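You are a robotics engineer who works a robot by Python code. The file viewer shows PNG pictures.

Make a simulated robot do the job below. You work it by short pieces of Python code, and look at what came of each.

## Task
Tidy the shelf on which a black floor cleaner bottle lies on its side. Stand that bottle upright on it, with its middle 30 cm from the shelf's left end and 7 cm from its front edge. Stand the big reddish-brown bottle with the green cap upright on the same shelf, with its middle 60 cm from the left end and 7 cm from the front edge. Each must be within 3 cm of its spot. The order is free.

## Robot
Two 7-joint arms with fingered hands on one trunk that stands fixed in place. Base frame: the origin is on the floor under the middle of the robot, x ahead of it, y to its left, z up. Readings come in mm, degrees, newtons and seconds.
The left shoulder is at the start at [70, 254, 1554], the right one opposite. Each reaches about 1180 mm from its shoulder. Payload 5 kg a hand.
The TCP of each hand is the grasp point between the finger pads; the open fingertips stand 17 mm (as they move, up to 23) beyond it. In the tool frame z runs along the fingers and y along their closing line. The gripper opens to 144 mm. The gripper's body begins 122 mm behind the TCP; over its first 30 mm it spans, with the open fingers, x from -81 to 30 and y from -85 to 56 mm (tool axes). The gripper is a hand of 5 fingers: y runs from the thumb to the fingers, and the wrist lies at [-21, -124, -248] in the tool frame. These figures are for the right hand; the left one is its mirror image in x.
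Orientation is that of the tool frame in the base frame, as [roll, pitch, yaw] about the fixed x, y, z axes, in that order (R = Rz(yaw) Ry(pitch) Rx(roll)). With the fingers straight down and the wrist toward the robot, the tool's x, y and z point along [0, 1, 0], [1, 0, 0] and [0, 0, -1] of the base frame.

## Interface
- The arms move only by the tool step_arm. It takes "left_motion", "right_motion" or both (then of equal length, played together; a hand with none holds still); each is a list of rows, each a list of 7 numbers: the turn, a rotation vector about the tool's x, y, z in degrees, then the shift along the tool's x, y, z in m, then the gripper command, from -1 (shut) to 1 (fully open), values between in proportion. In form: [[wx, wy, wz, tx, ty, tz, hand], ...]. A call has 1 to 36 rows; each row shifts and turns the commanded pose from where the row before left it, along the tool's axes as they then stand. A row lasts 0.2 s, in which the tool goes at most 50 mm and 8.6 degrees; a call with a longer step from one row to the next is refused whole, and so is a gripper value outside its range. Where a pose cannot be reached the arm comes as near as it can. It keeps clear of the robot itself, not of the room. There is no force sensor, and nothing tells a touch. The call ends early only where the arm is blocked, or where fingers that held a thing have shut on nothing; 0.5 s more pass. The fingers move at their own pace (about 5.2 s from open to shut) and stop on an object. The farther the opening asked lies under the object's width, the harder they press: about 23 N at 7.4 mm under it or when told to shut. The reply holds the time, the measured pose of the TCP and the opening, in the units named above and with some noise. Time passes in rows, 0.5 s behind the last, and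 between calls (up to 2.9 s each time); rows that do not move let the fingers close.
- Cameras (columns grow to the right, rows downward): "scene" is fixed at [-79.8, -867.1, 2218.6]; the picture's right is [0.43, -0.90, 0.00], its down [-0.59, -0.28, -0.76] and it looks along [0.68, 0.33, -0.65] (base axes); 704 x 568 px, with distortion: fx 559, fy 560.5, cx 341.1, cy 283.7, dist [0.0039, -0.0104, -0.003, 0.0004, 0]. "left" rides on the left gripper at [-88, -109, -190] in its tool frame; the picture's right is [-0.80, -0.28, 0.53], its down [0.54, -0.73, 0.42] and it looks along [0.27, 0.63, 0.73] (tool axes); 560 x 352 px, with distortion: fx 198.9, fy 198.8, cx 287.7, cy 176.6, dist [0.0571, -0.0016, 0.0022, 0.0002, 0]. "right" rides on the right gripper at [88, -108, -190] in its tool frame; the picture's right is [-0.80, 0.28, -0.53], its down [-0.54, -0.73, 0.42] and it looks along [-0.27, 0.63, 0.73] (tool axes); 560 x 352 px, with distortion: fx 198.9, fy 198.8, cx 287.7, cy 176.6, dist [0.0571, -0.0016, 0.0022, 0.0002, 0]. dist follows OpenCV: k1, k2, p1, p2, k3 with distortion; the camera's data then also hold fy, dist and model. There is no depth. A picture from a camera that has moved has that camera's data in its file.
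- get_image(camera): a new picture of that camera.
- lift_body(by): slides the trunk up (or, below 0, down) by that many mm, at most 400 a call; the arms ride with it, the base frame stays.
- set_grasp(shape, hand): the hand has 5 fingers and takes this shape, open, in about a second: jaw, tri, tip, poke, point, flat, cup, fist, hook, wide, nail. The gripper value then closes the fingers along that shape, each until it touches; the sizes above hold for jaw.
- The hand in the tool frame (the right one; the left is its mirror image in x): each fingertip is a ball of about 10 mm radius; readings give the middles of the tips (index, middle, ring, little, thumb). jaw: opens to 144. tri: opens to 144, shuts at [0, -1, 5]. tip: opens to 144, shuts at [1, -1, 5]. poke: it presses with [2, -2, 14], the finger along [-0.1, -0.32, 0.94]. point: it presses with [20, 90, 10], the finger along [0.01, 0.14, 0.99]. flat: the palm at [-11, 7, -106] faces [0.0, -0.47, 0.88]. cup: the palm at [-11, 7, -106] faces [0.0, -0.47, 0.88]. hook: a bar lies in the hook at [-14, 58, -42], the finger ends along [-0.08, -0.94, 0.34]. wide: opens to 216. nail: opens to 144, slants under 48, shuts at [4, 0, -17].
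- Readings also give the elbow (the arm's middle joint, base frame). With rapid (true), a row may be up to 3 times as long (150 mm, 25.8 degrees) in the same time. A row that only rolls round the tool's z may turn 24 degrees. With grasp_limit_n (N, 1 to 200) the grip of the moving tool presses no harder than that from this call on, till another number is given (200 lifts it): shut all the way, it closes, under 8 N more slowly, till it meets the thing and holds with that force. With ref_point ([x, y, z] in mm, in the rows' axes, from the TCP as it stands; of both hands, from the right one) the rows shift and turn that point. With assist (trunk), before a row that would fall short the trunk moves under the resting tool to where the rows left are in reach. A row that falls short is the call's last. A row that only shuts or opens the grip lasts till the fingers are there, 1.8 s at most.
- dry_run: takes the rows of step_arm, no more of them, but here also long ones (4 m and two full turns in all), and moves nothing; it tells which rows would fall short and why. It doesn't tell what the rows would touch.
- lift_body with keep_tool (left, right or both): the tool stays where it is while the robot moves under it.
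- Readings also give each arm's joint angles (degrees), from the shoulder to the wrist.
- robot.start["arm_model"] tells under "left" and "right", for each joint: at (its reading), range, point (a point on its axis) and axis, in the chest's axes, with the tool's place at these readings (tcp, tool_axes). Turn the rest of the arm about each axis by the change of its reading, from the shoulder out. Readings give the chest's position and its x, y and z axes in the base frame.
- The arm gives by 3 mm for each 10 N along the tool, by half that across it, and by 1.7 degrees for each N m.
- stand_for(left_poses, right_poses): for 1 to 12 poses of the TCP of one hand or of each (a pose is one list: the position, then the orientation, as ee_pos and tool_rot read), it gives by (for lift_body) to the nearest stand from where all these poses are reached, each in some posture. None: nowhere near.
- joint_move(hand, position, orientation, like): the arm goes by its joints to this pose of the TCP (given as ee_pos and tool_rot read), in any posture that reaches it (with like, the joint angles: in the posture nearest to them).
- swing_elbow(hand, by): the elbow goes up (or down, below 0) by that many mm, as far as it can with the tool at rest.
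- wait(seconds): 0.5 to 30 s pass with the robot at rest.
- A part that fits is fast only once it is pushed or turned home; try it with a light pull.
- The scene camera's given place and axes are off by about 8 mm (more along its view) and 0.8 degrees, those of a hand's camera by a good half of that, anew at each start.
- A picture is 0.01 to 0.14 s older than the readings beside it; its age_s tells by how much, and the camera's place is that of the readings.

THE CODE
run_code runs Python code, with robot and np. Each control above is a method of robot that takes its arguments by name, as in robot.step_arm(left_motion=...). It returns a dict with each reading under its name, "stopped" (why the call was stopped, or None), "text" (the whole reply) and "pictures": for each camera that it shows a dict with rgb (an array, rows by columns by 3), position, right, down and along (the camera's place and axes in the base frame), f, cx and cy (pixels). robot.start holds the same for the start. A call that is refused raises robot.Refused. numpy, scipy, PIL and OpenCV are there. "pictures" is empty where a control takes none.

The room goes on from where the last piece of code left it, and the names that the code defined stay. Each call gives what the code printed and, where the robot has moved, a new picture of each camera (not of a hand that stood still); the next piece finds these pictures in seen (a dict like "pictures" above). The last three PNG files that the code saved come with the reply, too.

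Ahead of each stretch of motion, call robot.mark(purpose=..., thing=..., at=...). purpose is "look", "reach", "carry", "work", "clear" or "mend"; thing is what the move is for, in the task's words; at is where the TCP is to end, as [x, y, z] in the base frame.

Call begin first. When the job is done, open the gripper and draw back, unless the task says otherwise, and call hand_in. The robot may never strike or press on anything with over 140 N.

Request:
begin()

```text
The code runs in /workdir/runs/start0.
clock: 0.0
left_ee_pos: [414.2, -58.0, 1561.2]
left_tool_rot: [-179.9, -0.1, 90.0]
left_gripper_width: 143.6
left_shape: jaw
left_fingertips: [[-9.0, 81.3, 4.7], [15.6, 81.9, 5.8], [39.0, 83.2, 0.3], [60.5, 80.7, -25.1], [0.5, -83.0, 2.8]]
left_joint angles: [121.5, 18.0, -73.8, 130.7, -84.7, 104.3, -67.4]
left_elbow: [451.0, 366.5, 1798.1]
right_ee_pos: [385.8, -463.1, 1636.4]
right_tool_rot: [-179.8, -0.1, 90.0]
right_gripper_width: 143.8
right_shape: jaw
right_fingertips: [[9.0, 81.1, 5.2], [-16.4, 82.2, 6.7], [-39.0, 83.0, -0.7], [-60.2, 79.9, -25.5], [0.3, -82.8, 2.8]]
right_joint angles: [60.1, 109.3, -10.4, 130.1, 112.2, -88.8, 34.2]
right_elbow: [-43.9, -695.8, 1657.6]
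trunk travel left (down, up): [-651.0, 289.0]
chest position: [4.7, -3.2, 1552.5]
chest axes: [[1.0, -0.0002, -0.003], [0.0002, 1.0, 0.0023], [0.003, -0.0023, 1.0]]
at 0 s; pictures: scene, right, left
```

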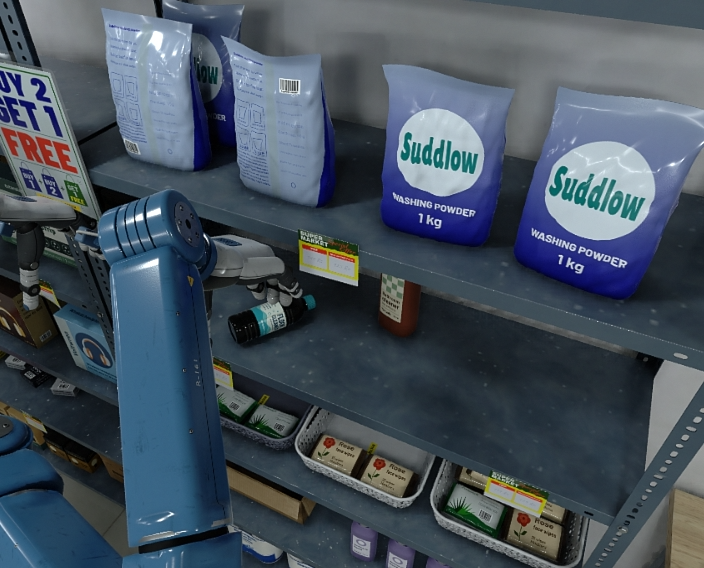

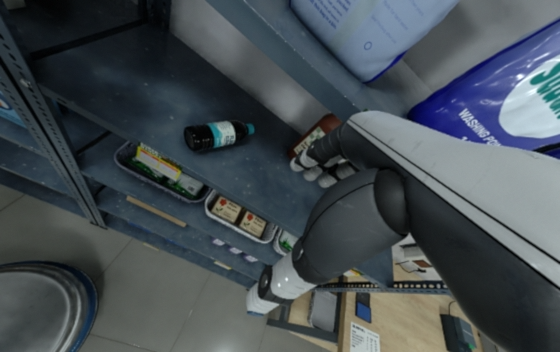

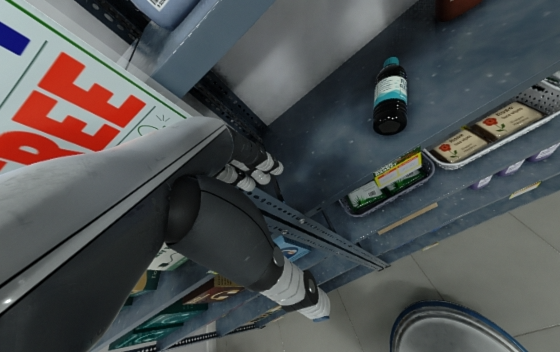

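```python
import numpy as np, cv2, json
from PIL import Image
S=robot.start
print(S.keys())
for k,p in S['pictures'].items():
    print(k,{a:(b if a!='rgb' else b.shape) for a,b in p.items()})
    im=Image.fromarray(p['rgb']); s=2 if k=='scene' else 3
    im.resize((im.width*s,im.height*s),Image.LANCZOS).save(f's0_{k}.png')
print(S['arm_model'])
```

```text
dict_keys(['stopped', 'text', 'clock', 'left_ee_pos', 'left_tool_rot', 'left_gripper_width', 'left_shape', 'left_fingertips', 'left_joint angles', 'left_elbow', 'right_ee_pos', 'right_tool_rot', 'right_gripper_width', 'right_shape', 'right_fingertips', 'right_joint angles', 'right_elbow', 'trunk travel left (down, up)', 'chest position', 'chest axes', 'pictures', 'arm_model'])
scene {'position': array([ -79.8, -867.1, 2218.6]), 'right': array([ 0.4318, -0.902 ,  0.    ]), 'down': array([-0.59  , -0.2825, -0.7564]), 'along': array([ 0.6822,  0.3266, -0.6541]), 'f': 559.0, 'cx': 341.1, 'cy': 283.7, 'fy': 560.5, 'dist': array([ 0.0039, -0.0104, -0.003 ,  0.0004,  0.    ]), 'model': 'radial', 'age_s': 0.024, 'rgb': (568, 704, 3)}
right {'position': array([ 276.8, -376.3, 1825.9]), 'right': array([ 0.2842, -0.7971,  0.5328]), 'down': array([-0.7262, -0.5417, -0.4232]), 'along': array([ 0.6259, -0.2666, -0.7329]), 'f': 198.9, 'cx': 287.7, 'cy': 176.6, 'fy': 198.8, 'dist': array([ 0.0571, -0.0016,  0.0022,  0.0002,  0.    ]), 'model': 'radial', 'age_s': 0.029, 'rgb': (352, 560, 3)}
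left {'position': array([ 306.4, -145.1, 1751.5]), 'right': array([-0.2852, -0.7953, -0.5349]), 'down': array([-0.7243,  0.5443, -0.4232]), 'along': array([ 0.6278,  0.2667, -0.7312]), 'f': 198.9, 'cx': 287.7, 'cy': 176.6, 'fy': 198.8, 'dist': array([ 0.0571, -0.0016,  0.0022,  0.0002,  0.    ]), 'model': 'radial', 'age_s': 0.042, 'rgb': (352, 560, 3)}
{'left': {'at': [121.49, 18.03, -73.85, 130.67, -84.66, 104.31, -67.38], 'range': [[-66.0, 170.0], [-23.0, 147.0], [-147.0, 147.0], [2.0, 144.0], [-164.0, 164.0], [-115.0, 115.0], [-172.0, 172.0]], 'point': [[65.3, 175.3, 0.2], [65.3, 257.4, 0.0], [178.9, 301.0, 70.0], [447.8, 370.7, 247.2], [410.1, 234.4, 266.0], [279.0, -28.4, 258.6], [312.4, -28.6, 214.9]], 'axis': [[0.0, -1.0, 0.0023], [-0.525, 0.002, 0.8511], [-0.8093, -0.3107, -0.4984], [0.5775, -0.2663, -0.7717], [0.4463, 0.8945, 0.0253], [0.7343, -0.3822, 0.5609], [-0.6059, 0.0035, 0.7955]], 'slides': [False, False, False, False, False, False, False], 'tcp': [404.6, -50.7, 11.1], 'tool_axes': [[0.0001, 1.0, -0.0043], [1.0, -0.0001, 0.0051], [0.0051, -0.0043, -1.0]]}, 'right': {'at': [60.08, 109.27, -10.37, 130.06, 112.22, -88.81, 34.18], 'range': [[-66.0, 170.0], [-23.0, 147.0], [-147.0, 147.0], [2.0, 144.0], [-164.0, 164.0], [-115.0, 115.0], [-172.0, 172.0]], 'point': [[65.3, -168.1, 1.0], [65.3, -250.1, 1.2], [25.0, -382.6, 24.5], [-46.5, -693.7, 106.0], [52.9, -642.5, 194.5], [250.0, -477.1, 336.2], [283.3, -477.3, 292.5]], 'axis': [[0.0, -1.0, 0.0023], [-0.4962, -0.002, -0.8682], [-0.2865, -0.9436, 0.1659], [-0.7169, 0.326, 0.6163], [0.6709, 0.5632, 0.4824], [0.4468, -0.8262, 0.3433], [0.6057, -0.003, -0.7957]], 'slides': [False, False, False, False, False, False, False], 'tcp': [375.5, -456.7, 88.6], 'tool_axes': [[0.0003, 1.0, -0.0036], [1.0, -0.0002, 0.0049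], [0.0049, -0.0036, -1.0]]}}
at 0 s; pictures: s0_scene.png, s0_right.png, s0_left.png
```

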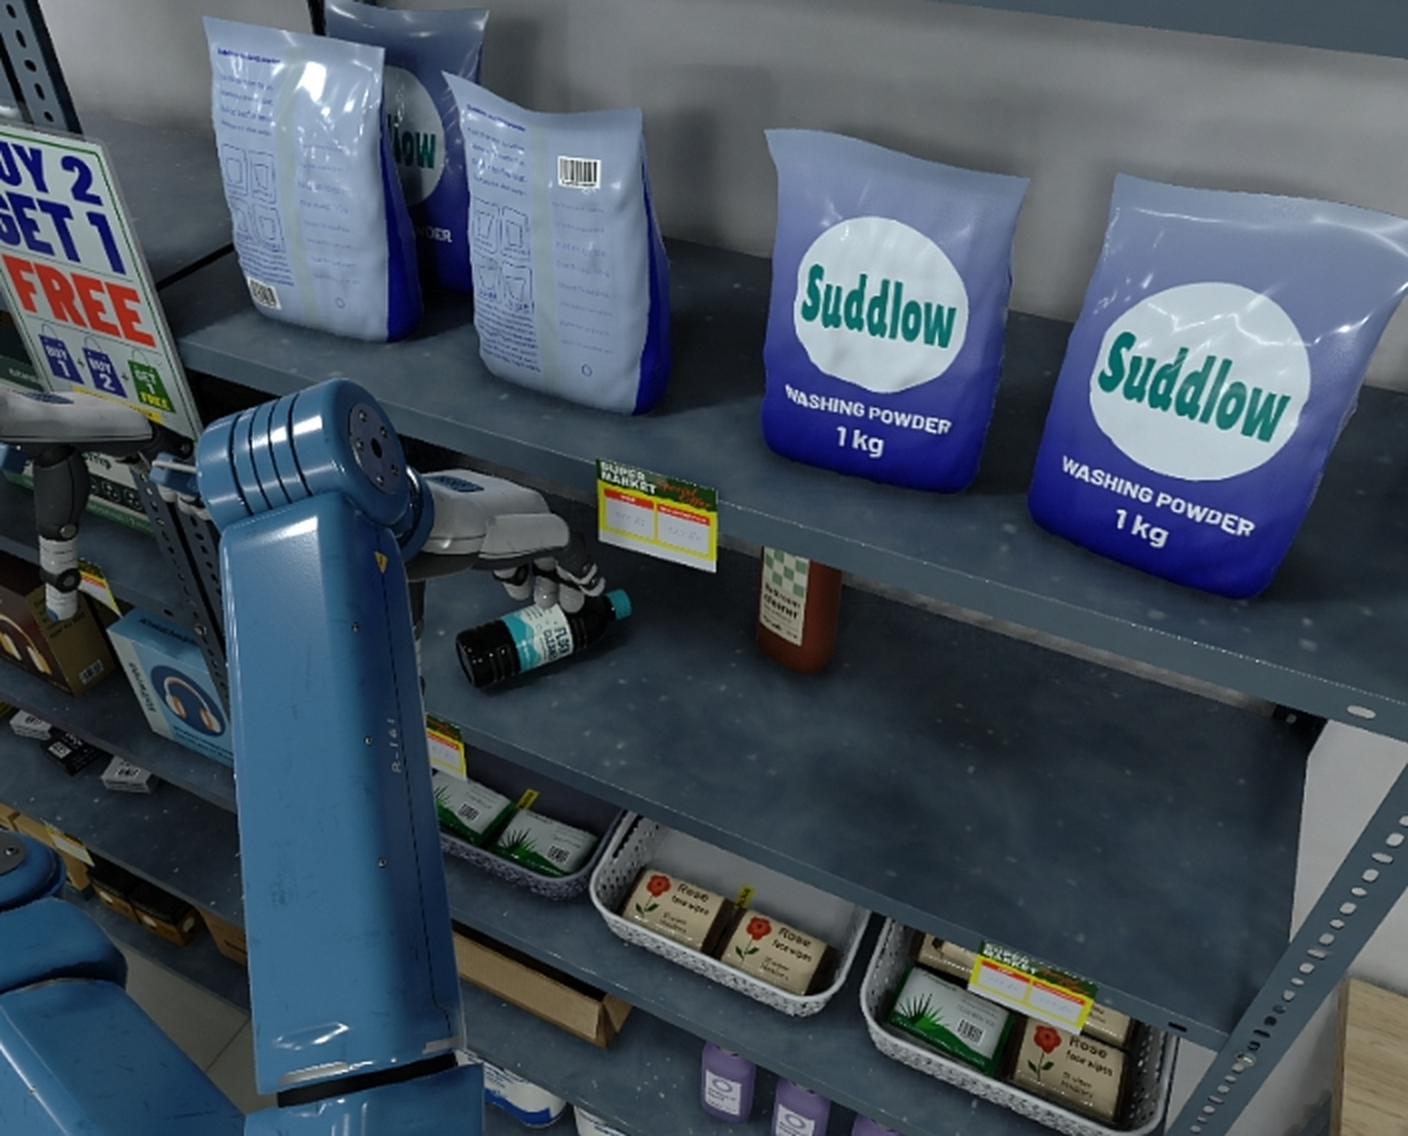

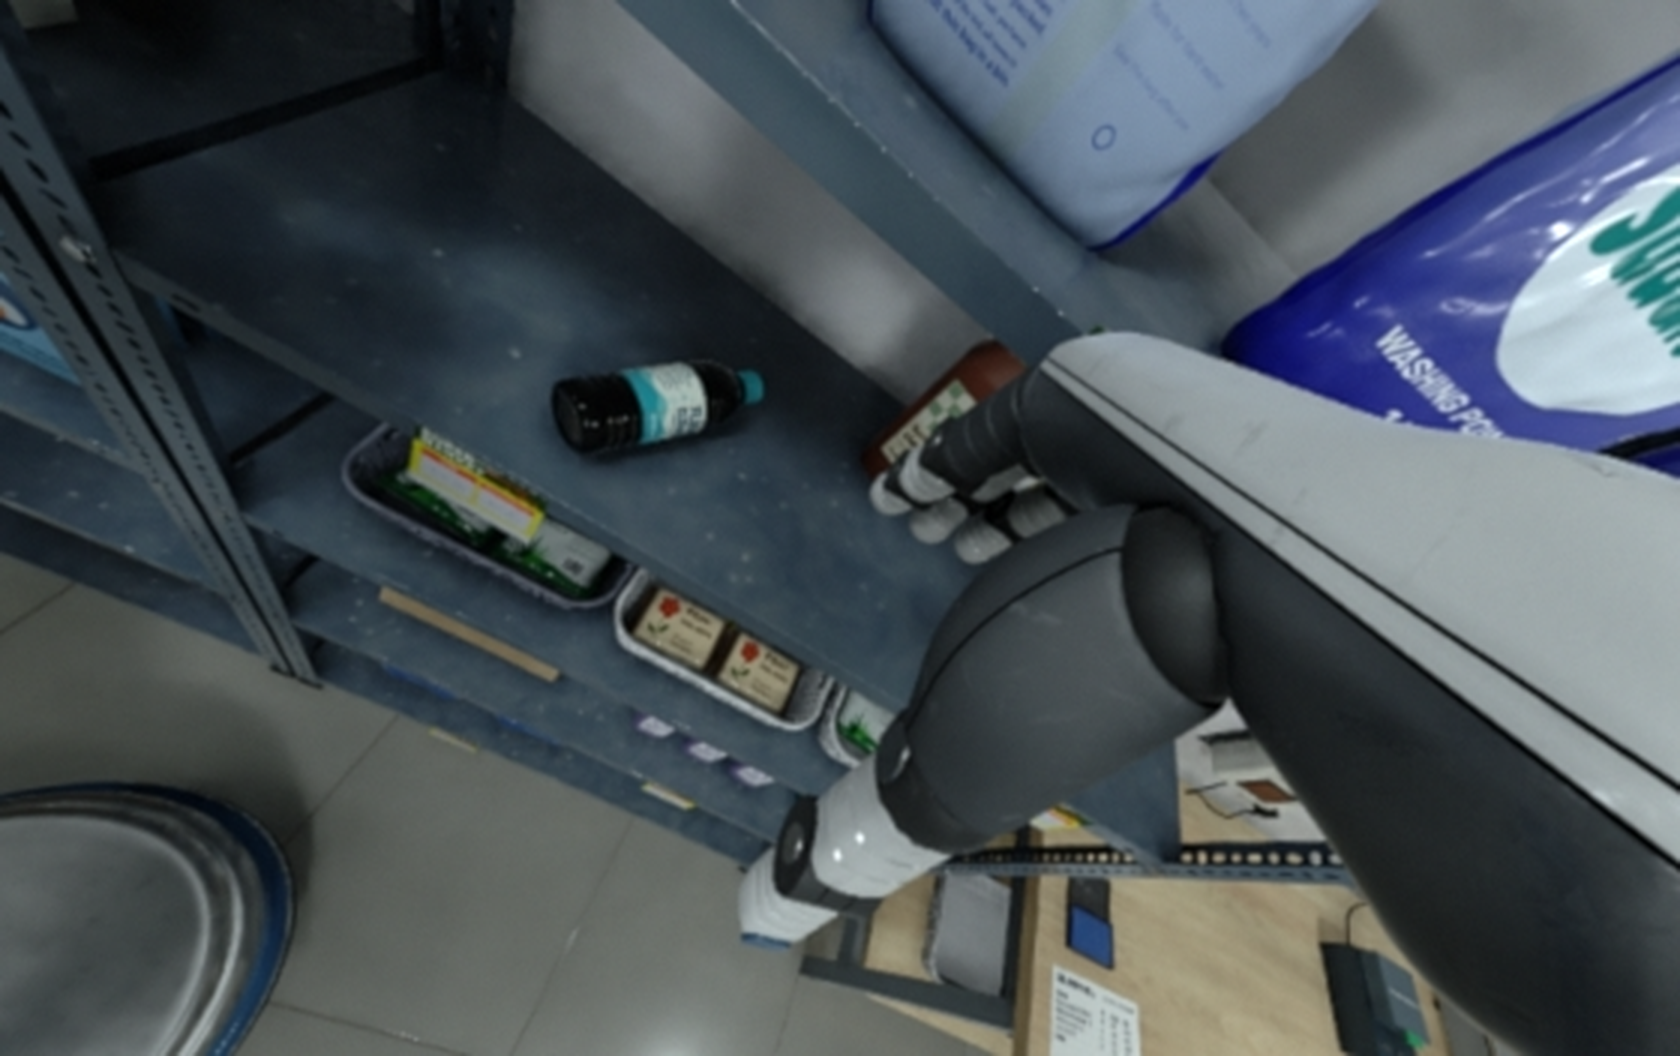

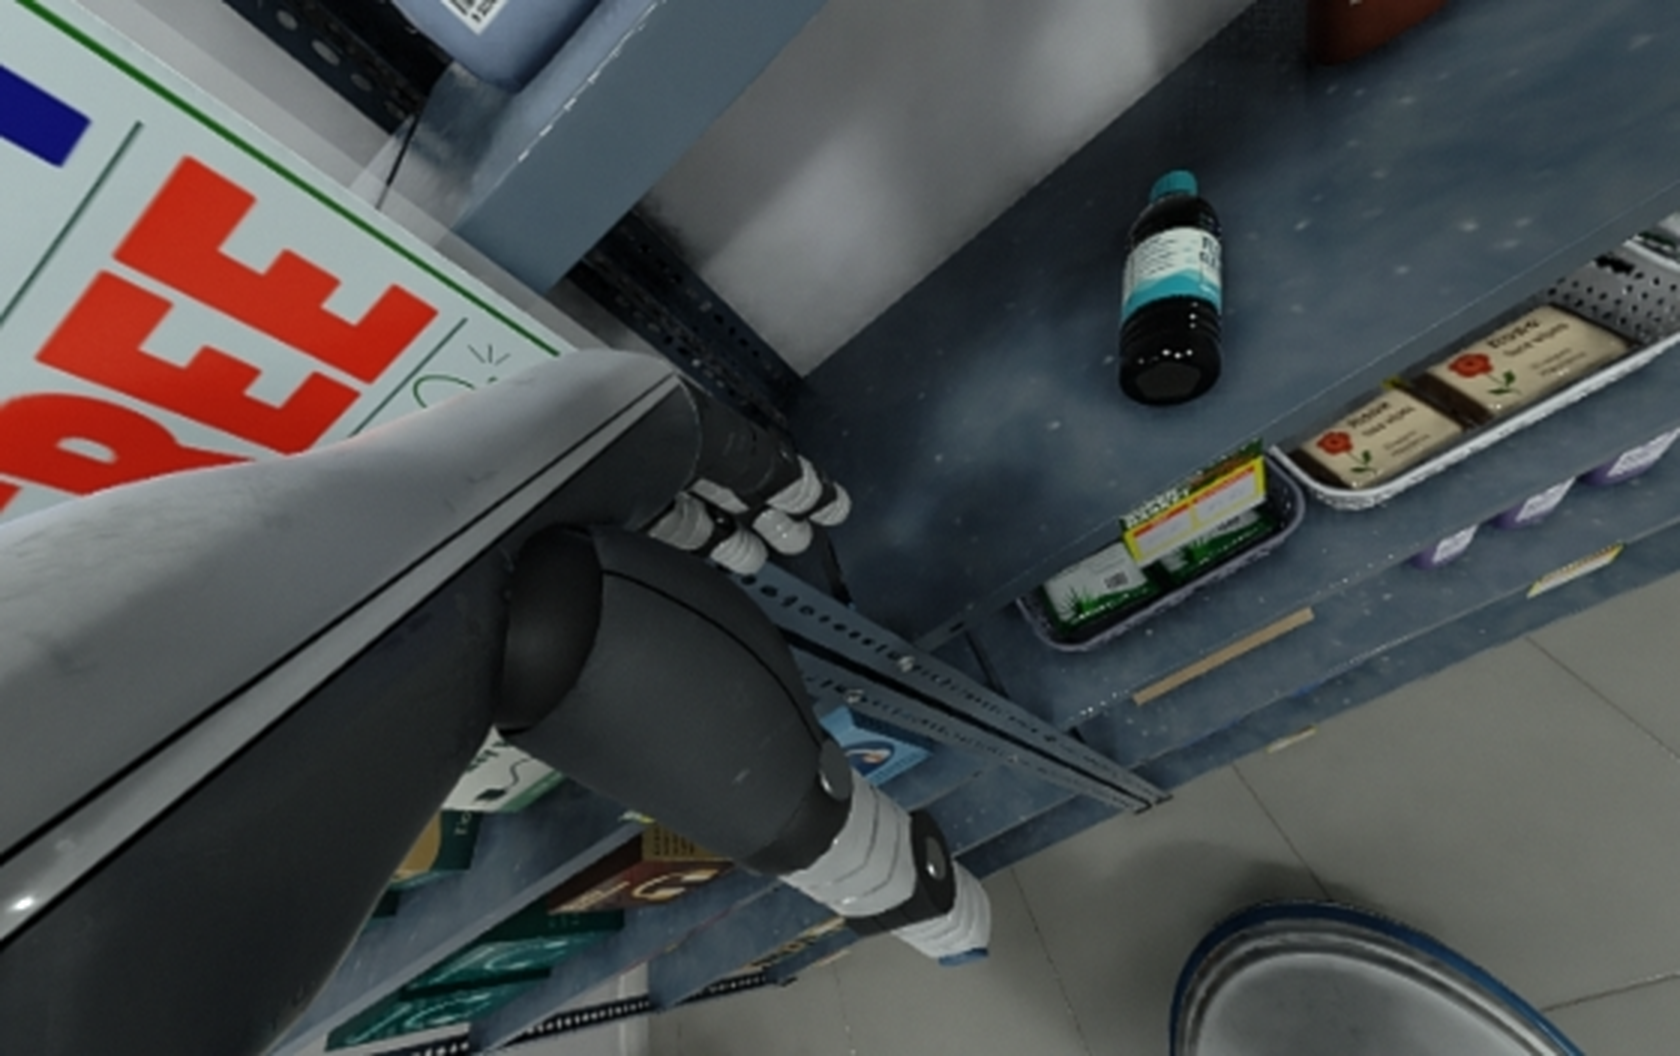

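```python
from scipy.spatial.transform import Rotation as Rot
np.set_printoptions(precision=1,suppress=True,linewidth=150)
P0=S['pictures']
def K(p): return np.array([[p['f'],0,p['cx']],[0,p.get('fy',p['f']),p['cy']],[0,0,1.]])
def Rc(p): return np.array([p['right'],p['down'],p['along']]).T
def ray(p,uv):
    n=cv2.undistortPoints(np.array([[uv]],float),K(p),np.array(p['dist'],float))[0,0]
    d=Rc(p)@np.array([n[0],n[1],1]); return np.array(p['position'],float),d/np.linalg.norm(d)
def proj(p,X):
    X=np.atleast_2d(np.array(X,float)); c=(X-p['position'])@Rc(p)
    uv,_=cv2.projectPoints(c,np.zeros(3),np.zeros(3),K(p),np.array(p['dist'],float)); return uv[:,0]
def tri(*obs):
    A=np.zeros((3,3));b=np.zeros(3);rs=[]
    for p,uv in obs:
        o,d=ray(p,uv);M=np.eye(3)-np.outer(d,d);A+=M;b+=M@o;rs.append((o,M))
    X=np.linalg.solve(A,b); return X,np.array([np.linalg.norm(M@(X-o)) for o,M in rs])
def onplane(p,uv,ax,v):
    o,d=ray(p,uv); return o+d*(v-o[ax])/d[ax]
def crop(p,box,s,name,gam=1.0,pts=None,grid=20):
    x0,y0,x1,y1=box
    a=p['rgb'][y0:y1,x0:x1]; a=(255*(a/255.)**gam).astype(np.uint8)
    a=cv2.resize(a,None,fx=s,fy=s,interpolation=cv2.INTER_CUBIC)
    if grid:
      for x in range((x0//grid+1)*grid,x1,grid):
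        X=int((x-x0+.5)*s);cv2.line(a,(X,0),(X,8),(255,255,0),1);cv2.putText(a,str(x),(X-12,20),0,.4,(255,255,0),1)
      for y in range((y0//grid+1)*grid,y1,grid):
        Y=int((y-y0+.5)*s);cv2.line(a,(0,Y),(8,Y),(255,255,0),1);cv2.putText(a,str(y),(10,Y+4),0,.4,(255,255,0),1)
    if pts is not None:
        for u,v in pts:
            if abs(u)<1e4 and abs(v)<1e4: cv2.circle(a,(int((u-x0+.5)*s),int((v-y0+.5)*s)),1,(255,0,255),-1)
    Image.fromarray(a).save(name)
sc,rc,lc=P0['scene'],P0['right'],P0['left']
def z2(u,v): return (u/2-.25,v/2-.25)
def z3(u,v): return ((u-1)/3,(v-1)/3)
print('cap',tri((sc,z2(620,605)),(rc,z3(752,386)),(lc,z3(1175,185))))
print('bottom',tri((sc,z2(466,662)),(rc,z3(568,419)),(lc,z3(1168,381))))
crop(sc,(200,250,440,400),6,'a.png',.7)
crop(rc,(0,0,280,180),5,'b.png',.6)
crop(lc,(220,0,520,280),5,'c.png',.6)
```

```text
cap (array([ 770.6, -376.4, 1338.2]), array([18. , 10.1, 12.7]))
bottom (array([ 611.4, -265.1, 1329.6]), array([10.7,  9.9,  8.1]))
at 0 s; pictures: a.png, b.png, c.png
```

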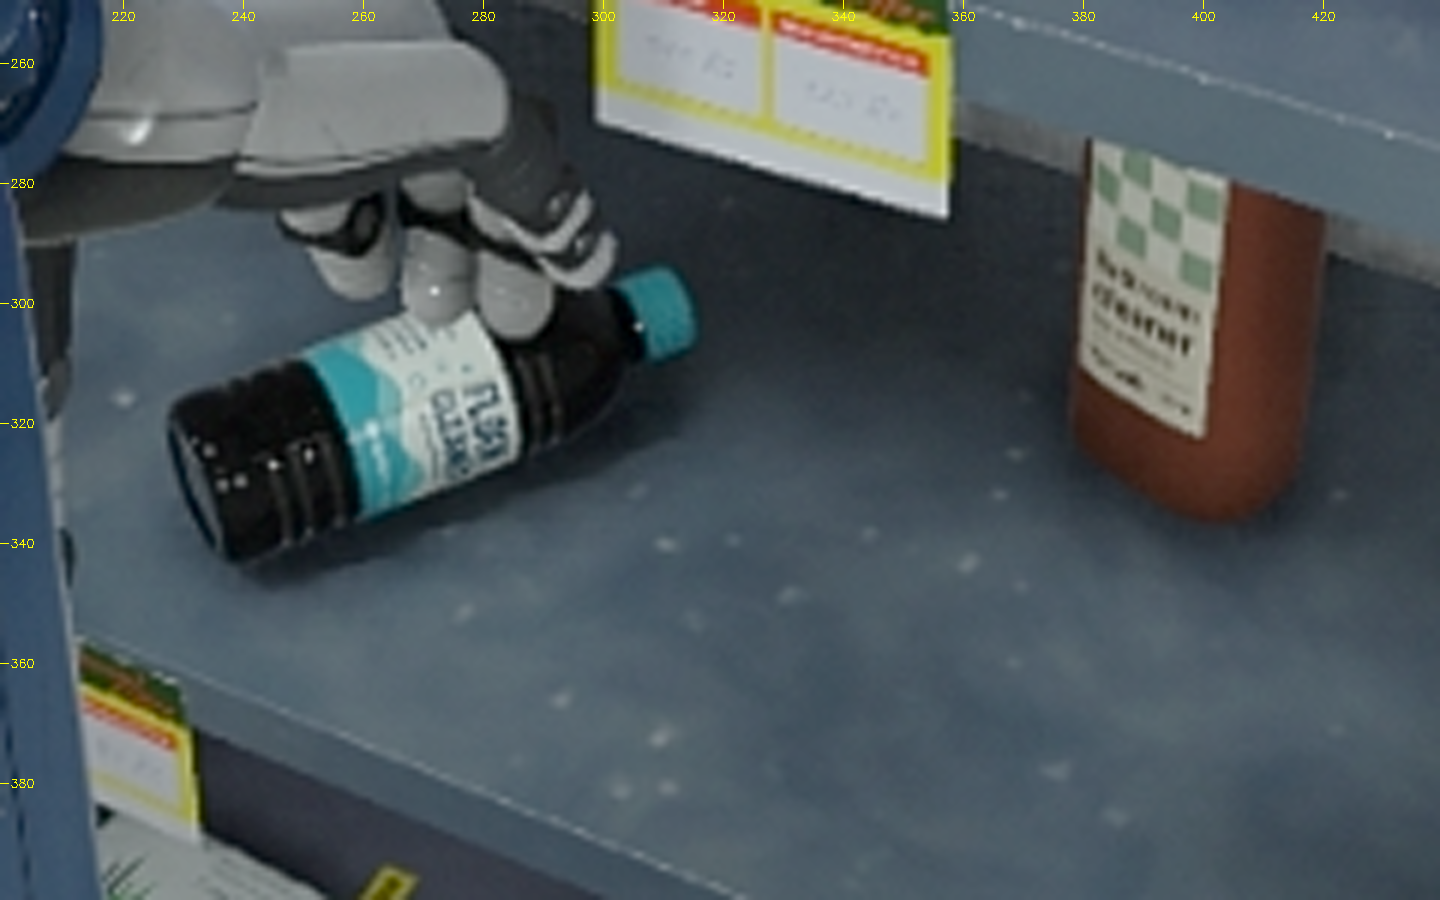

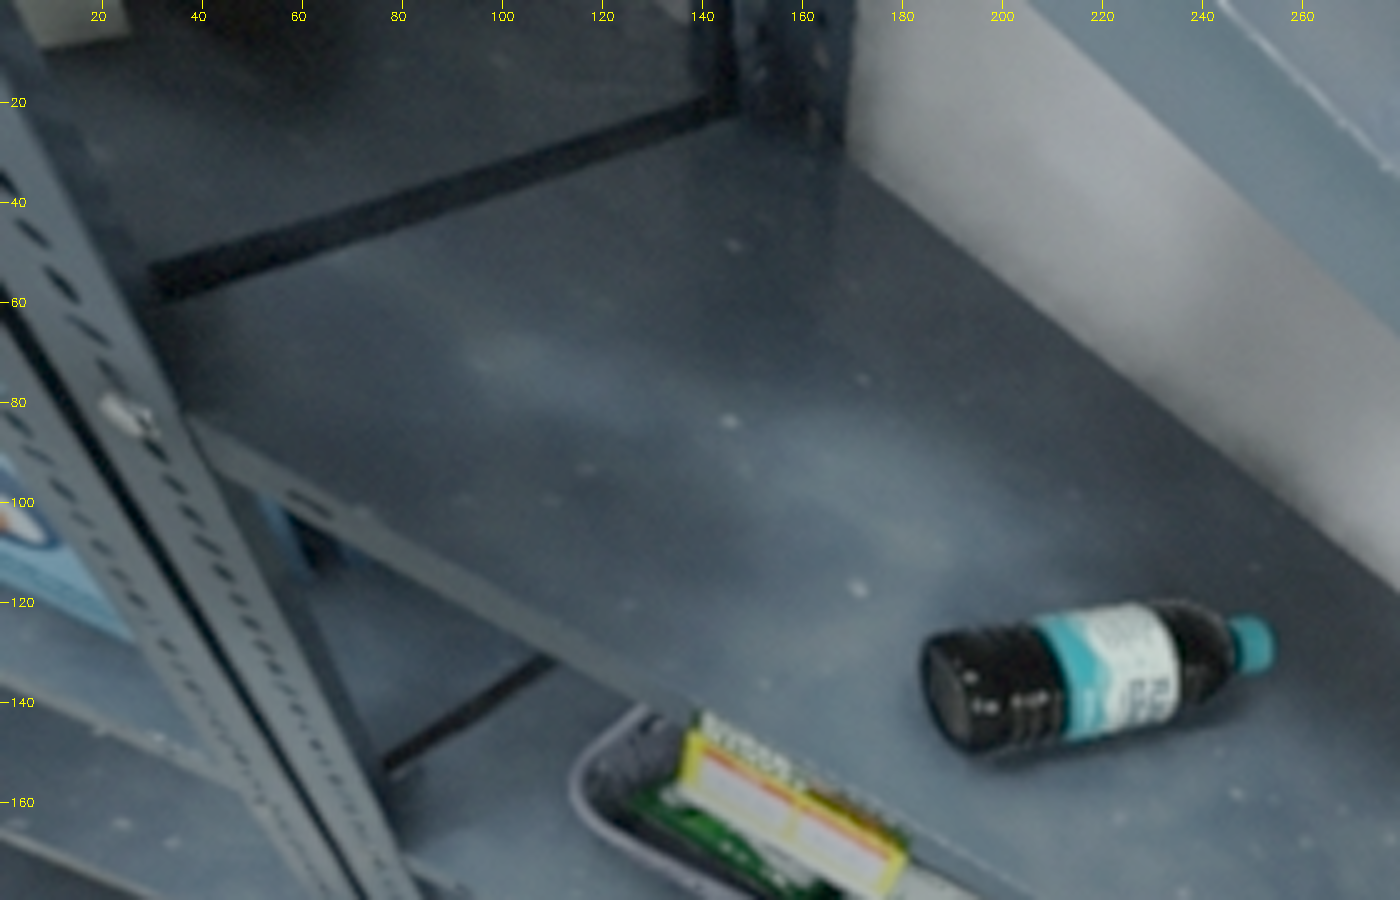

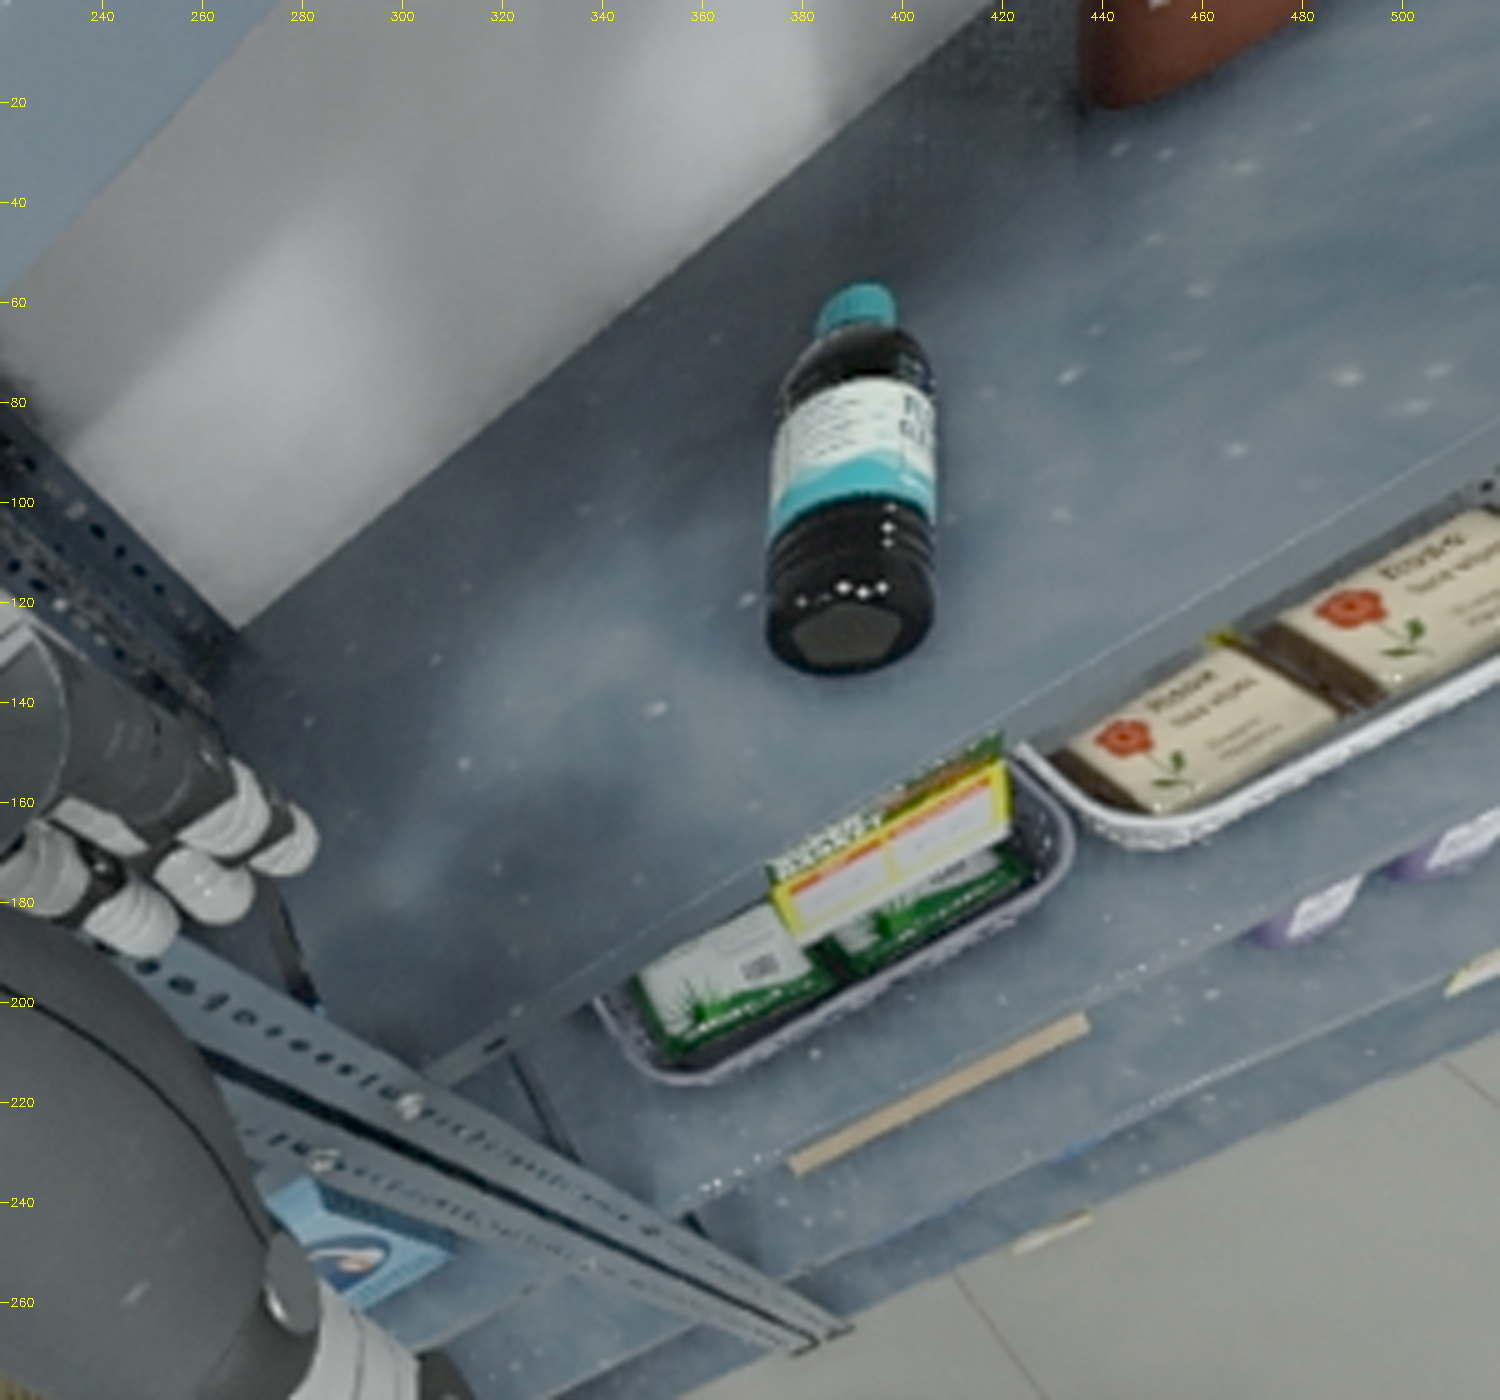

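```python
def avg(cam,n=6):
    L=[robot.get_image(camera=cam)['pictures'][cam] for i in range(n)]
    p=dict(L[-1]); p['rgb']=np.clip(np.mean([q['rgb'].astype(float) for q in L],0)+.5,0,255).astype(np.uint8)
    for k in ['position','right','down','along']: p[k]=np.mean([q[k] for q in L],0)
    return p
sc,rc,lc=avg('scene'),avg('right'),avg('left')
print(rc['position'],lc['position'])
crop(rc,(130,80,350,260),7,'a.png',.7)
crop(lc,(340,0,560,180),7,'b.png',.7)
crop(sc,(200,300,500,520),5,'c.png',.7)
```

```text
[ 276.8 -376.3 1825.9] [ 306.4 -145.1 1751.5]
at 0 s; pictures: a.png, b.png, c.png
```

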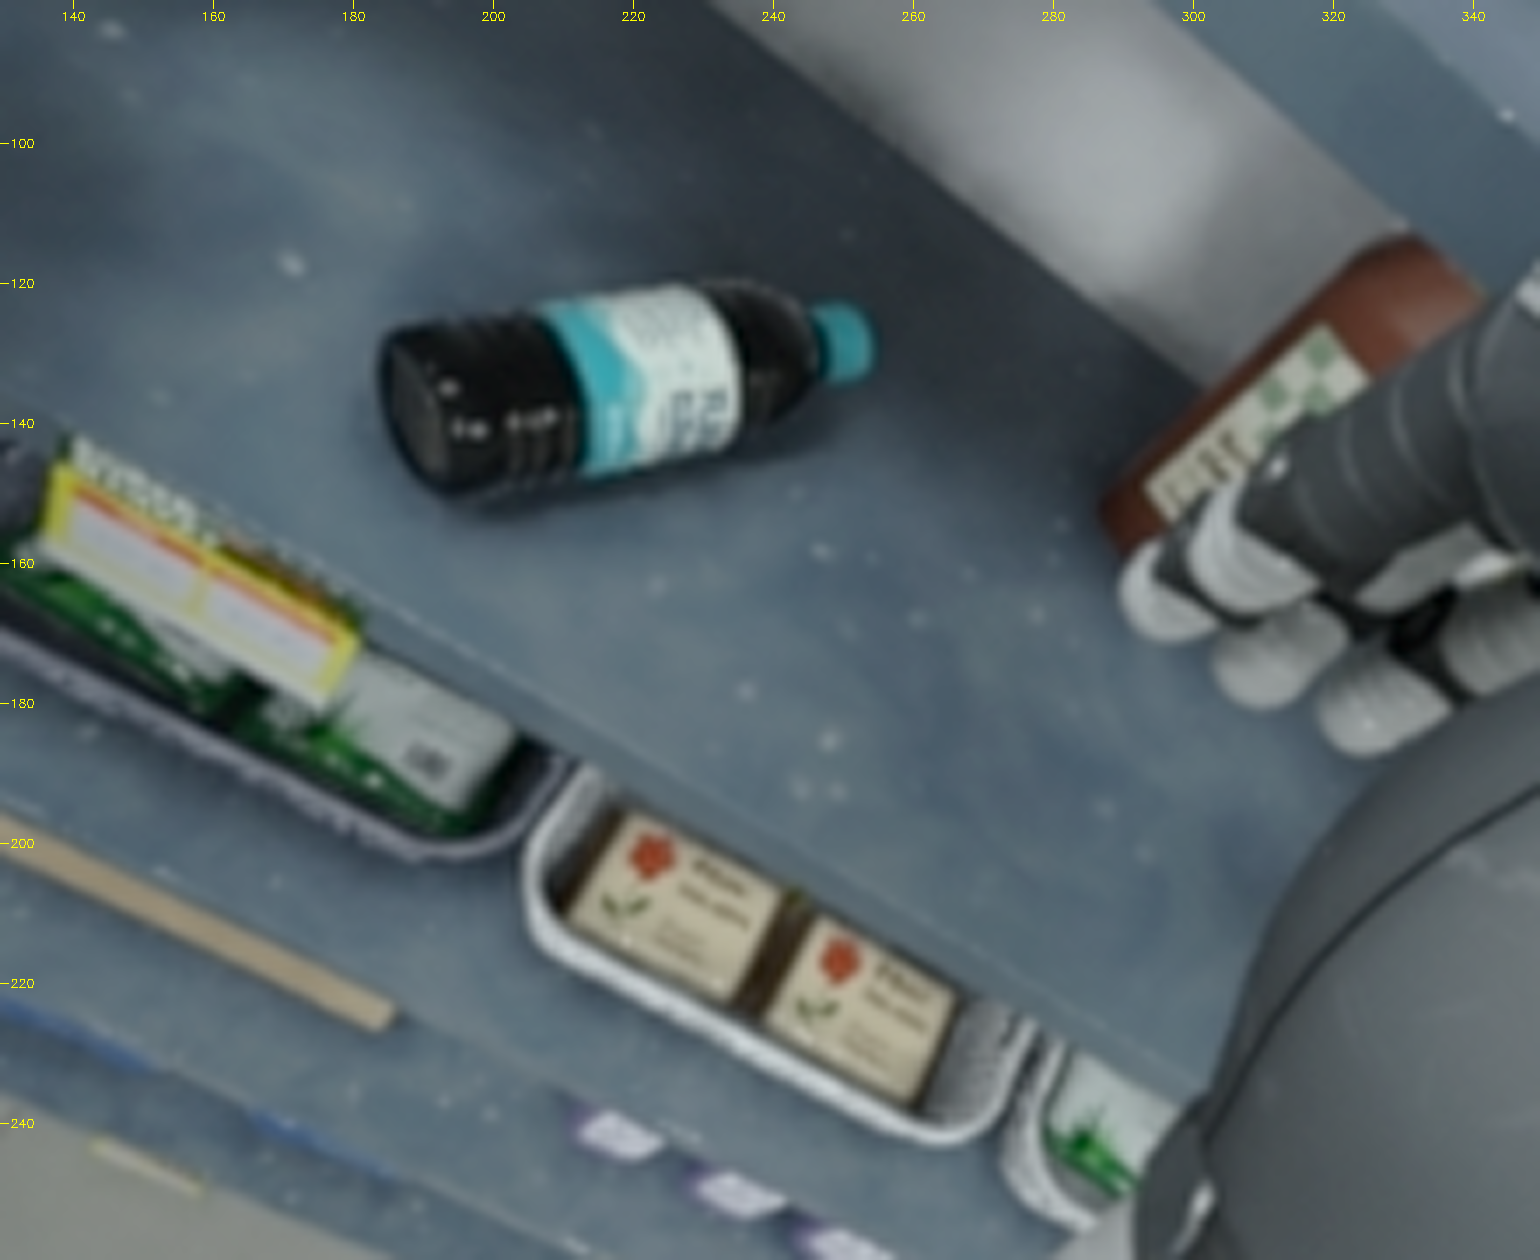

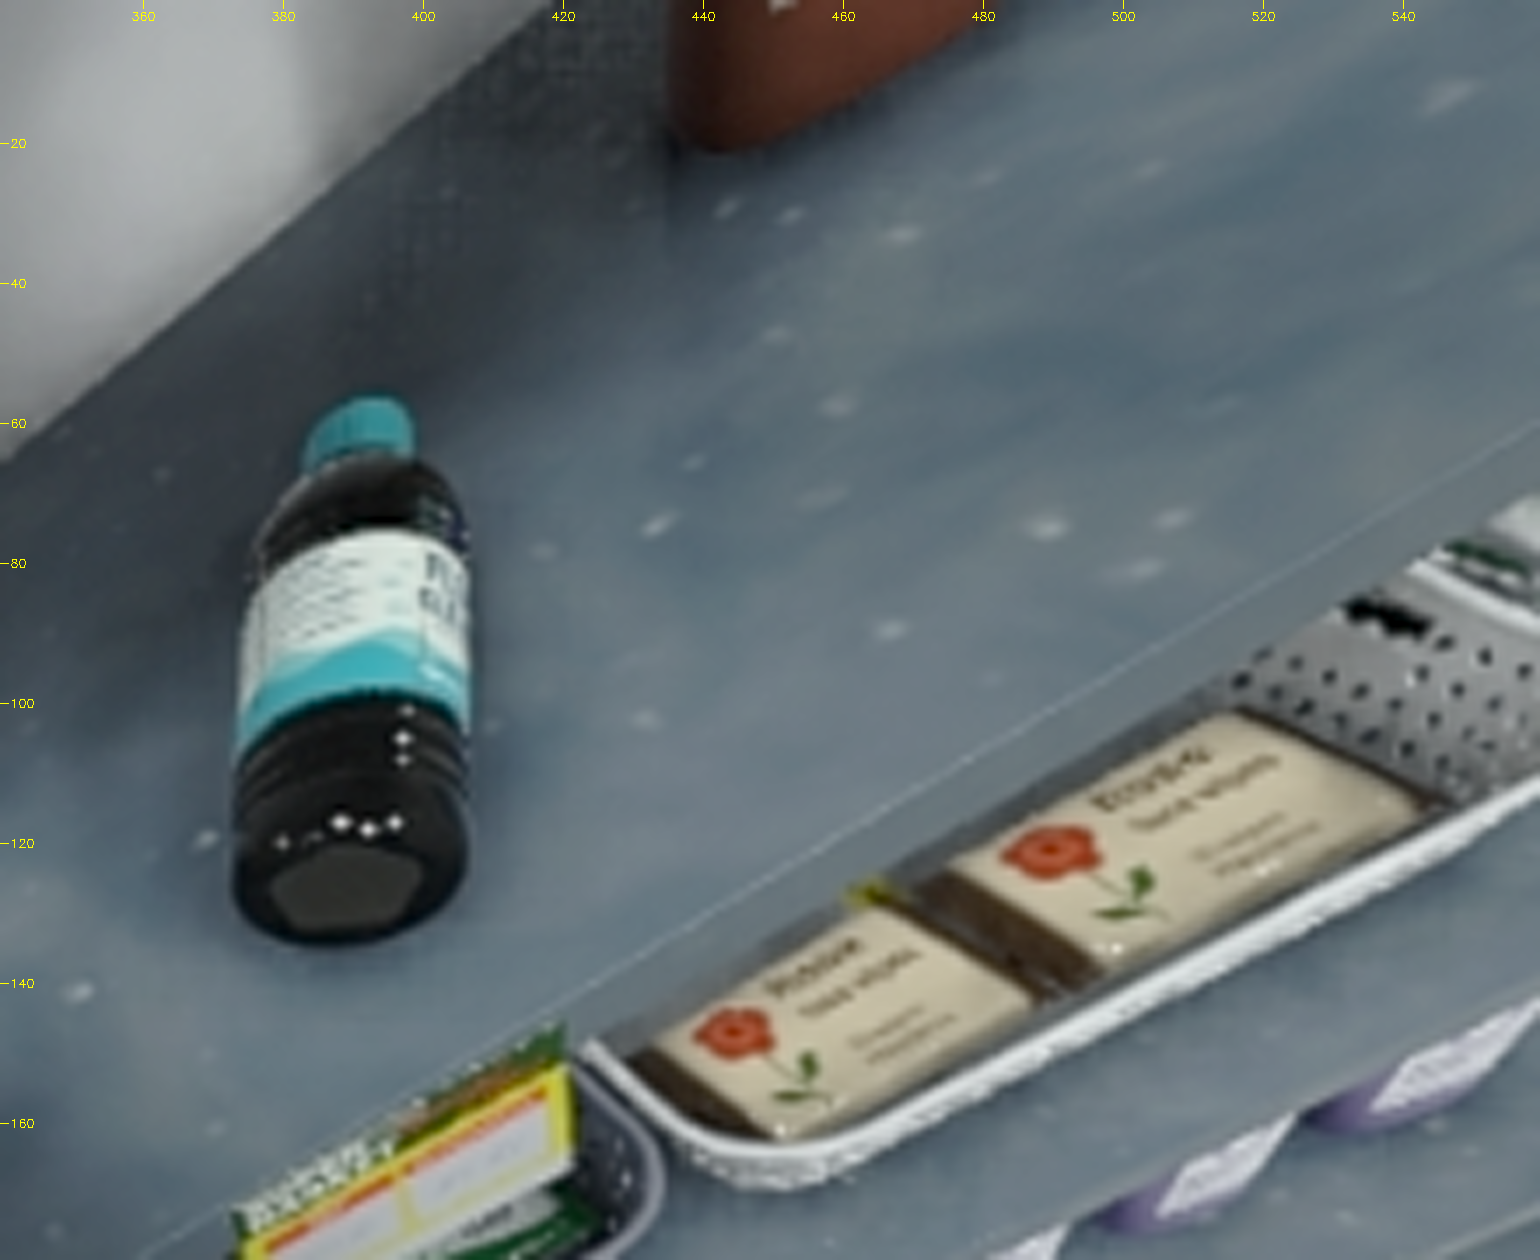

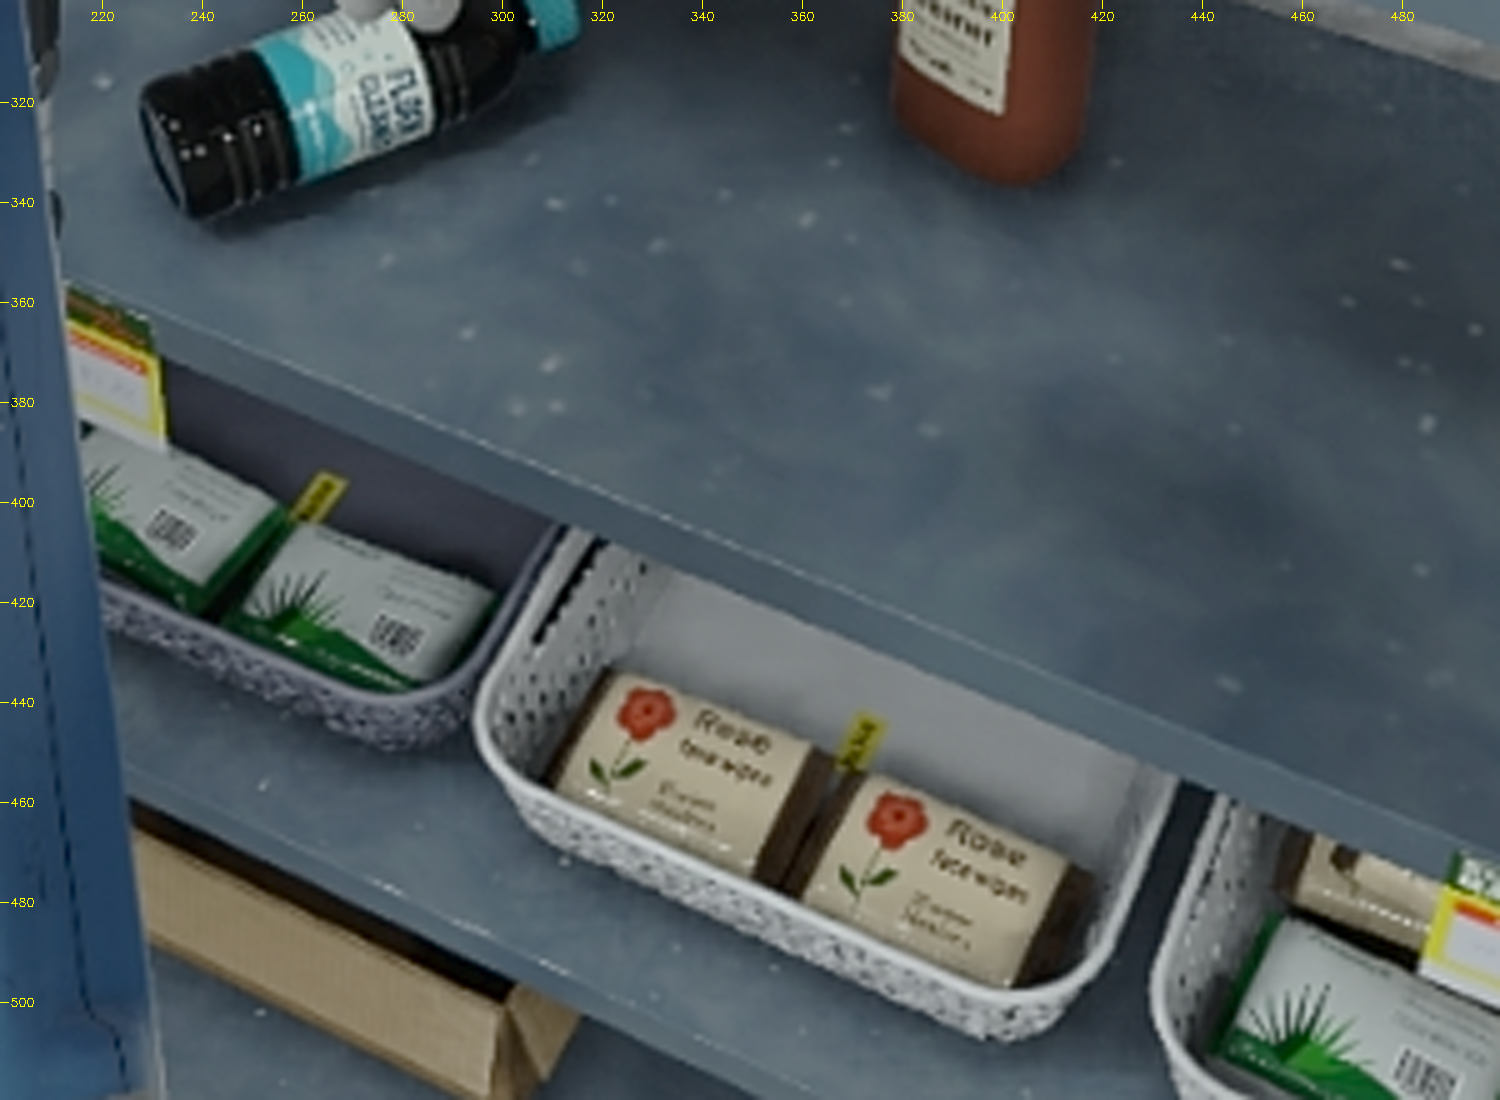

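```python
from scipy.optimize import least_squares
def cv_(x0,y0,s): return lambda X,Y:(x0+X/s-.5,y0+Y/s-.5)
r_=cv_(130,80,7); l_=cv_(340,0,7); s_=cv_(200,300,5); r5=cv_(0,0,5); l5=cv_(220,0,5)
views={'s':(sc,'scene'),'r':(rc,'right'),'l':(lc,'left')}
obs={ # name: {view:uv}
'A':dict(r=r_(291,263),l=l_(79,992),s=s_(103,80)),
'B':dict(r=r_(822,550),l=l_(657,524),s=s_(555,203)),
'C':dict(r=r_(746,690),l=l_(890,629),s=s_(467,333)),
'D':dict(r=r_(829,741),l=l_(1046,527),s=s_(550,364)),
'E':dict(r=r_(800,788),l=l_(1140,569),s=s_(518,408)),
'F':dict(r=r_(838,791),l=l_(1172,519),s=s_(557,406)),
'G':dict(r=r_(658,583),l=l_(645,717),s=s_(387,260)),
'H':dict(r=r_(1036,614),l=l_(902,235),s=s_(807,219)),
'I':dict(r=r_(916,618),l=l_(838,405),s=s_(658,245)),
'J':dict(r=r_(111,29),l=l5(464,763)),
'K':dict(r=r_(1104,808),l=l_(1450,96),s=s_(881,392)),
'rose1':dict(r=r_(652,857),l=l_(735,1033),s=s_(646,713)),
'rose2':dict(r=r_(839,960),l=l_(1051,852),s=s_(897,820)),
'bolt':dict(r=r5(130,415),l=l5(408,1106)),
}
for k,o in obs.items():
    print(k,*tri(*[(views[v][0],uv) for v,uv in o.items()]), *tri(*[(views[v][0],uv) for v,uv in o.items() if v!='s']))
def toolR(rpy): return Rot.from_euler('xyz',rpy,degrees=True).as_matrix()
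def tips(st,h): return np.array(st[h+'_fingertips'])@toolR(st[h+'_tool_rot']).T+st[h+'_ee_pos']
T=np.vstack([tips(S,'left'),tips(S,'right')])
crop(sc,(0,180,330,330),5,'a.png',.7,pts=proj(sc,T))
crop(rc,(220,110,400,330),5,'b.png',.7,pts=proj(rc,T[5:]))
crop(sc,(440,300,704,568),5,'c.png',.7)
```

```text
A [ 666.8 -184.8 1295. ] [11.   7.8 11.2] [ 644.9 -186.1 1330.4] [1.3 1.3]
B [ 690.5 -420.2 1298.8] [ 9.5 10.4 13.2] [ 672.4 -409.  1330.1] [2.4 2.4]
C [ 603.7 -423.8 1299.3] [ 9.1  9.9 11.5] [ 590.1 -412.7 1329.9] [2.3 2.3]
D [ 604.2 -464.9 1299.4] [ 8.3 10.4 11.6] [ 591.6 -452.4 1328.8] [2.9 2.9]
E [ 576.7 -464.1 1299.3] [ 8.8 10.  11.1] [ 564.6 -451.1 1329.7] [2.4 2.4]
F [ 584.9 -478.7 1299.3] [ 8.4 10.  11.3] [ 573.2 -465.5 1328.7] [2.5 2.5]
G [ 626.1 -369.6 1298.6] [ 9.8  9.6 12. ] [ 610.4 -360.9 1330.5] [1.9 1.9]
H [ 733.  -527.4 1298.7] [ 9.3 11.9 14.5] [ 712.8 -510.3 1330.6] [3.1 3.1]
I [ 688.  -474.2 1298.8] [ 9.3 11.  13.3] [ 669.9 -460.  1330.4] [2.8 2.8]
J [ 690.   -88.  1331.3] [0.6 0.6] [ 690.   -88.  1331.3] [0.6 0.6]
K [ 653.7 -598.5 1299.4] [ 8.6 11.7 13.4] [ 638.  -578.1 1330.9] [3.1 3.1]
rose1 [ 695.5 -460.3  912.3] [11.7 13.8 13.4] [ 669.2 -443.1  983.5] [3.9 3.9]
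rose2 [ 696.9 -608.3  912.6] [11.7 15.4 15.4] [ 670.9 -579.6  985.2] [4.3 4.3]
bolt [ 532.7   23.2 1317.3] [0.1 0.1] [ 532.7   23.2 1317.3] [0.1 0.1]
at 0 s; pictures: a.png, b.png, c.png
```

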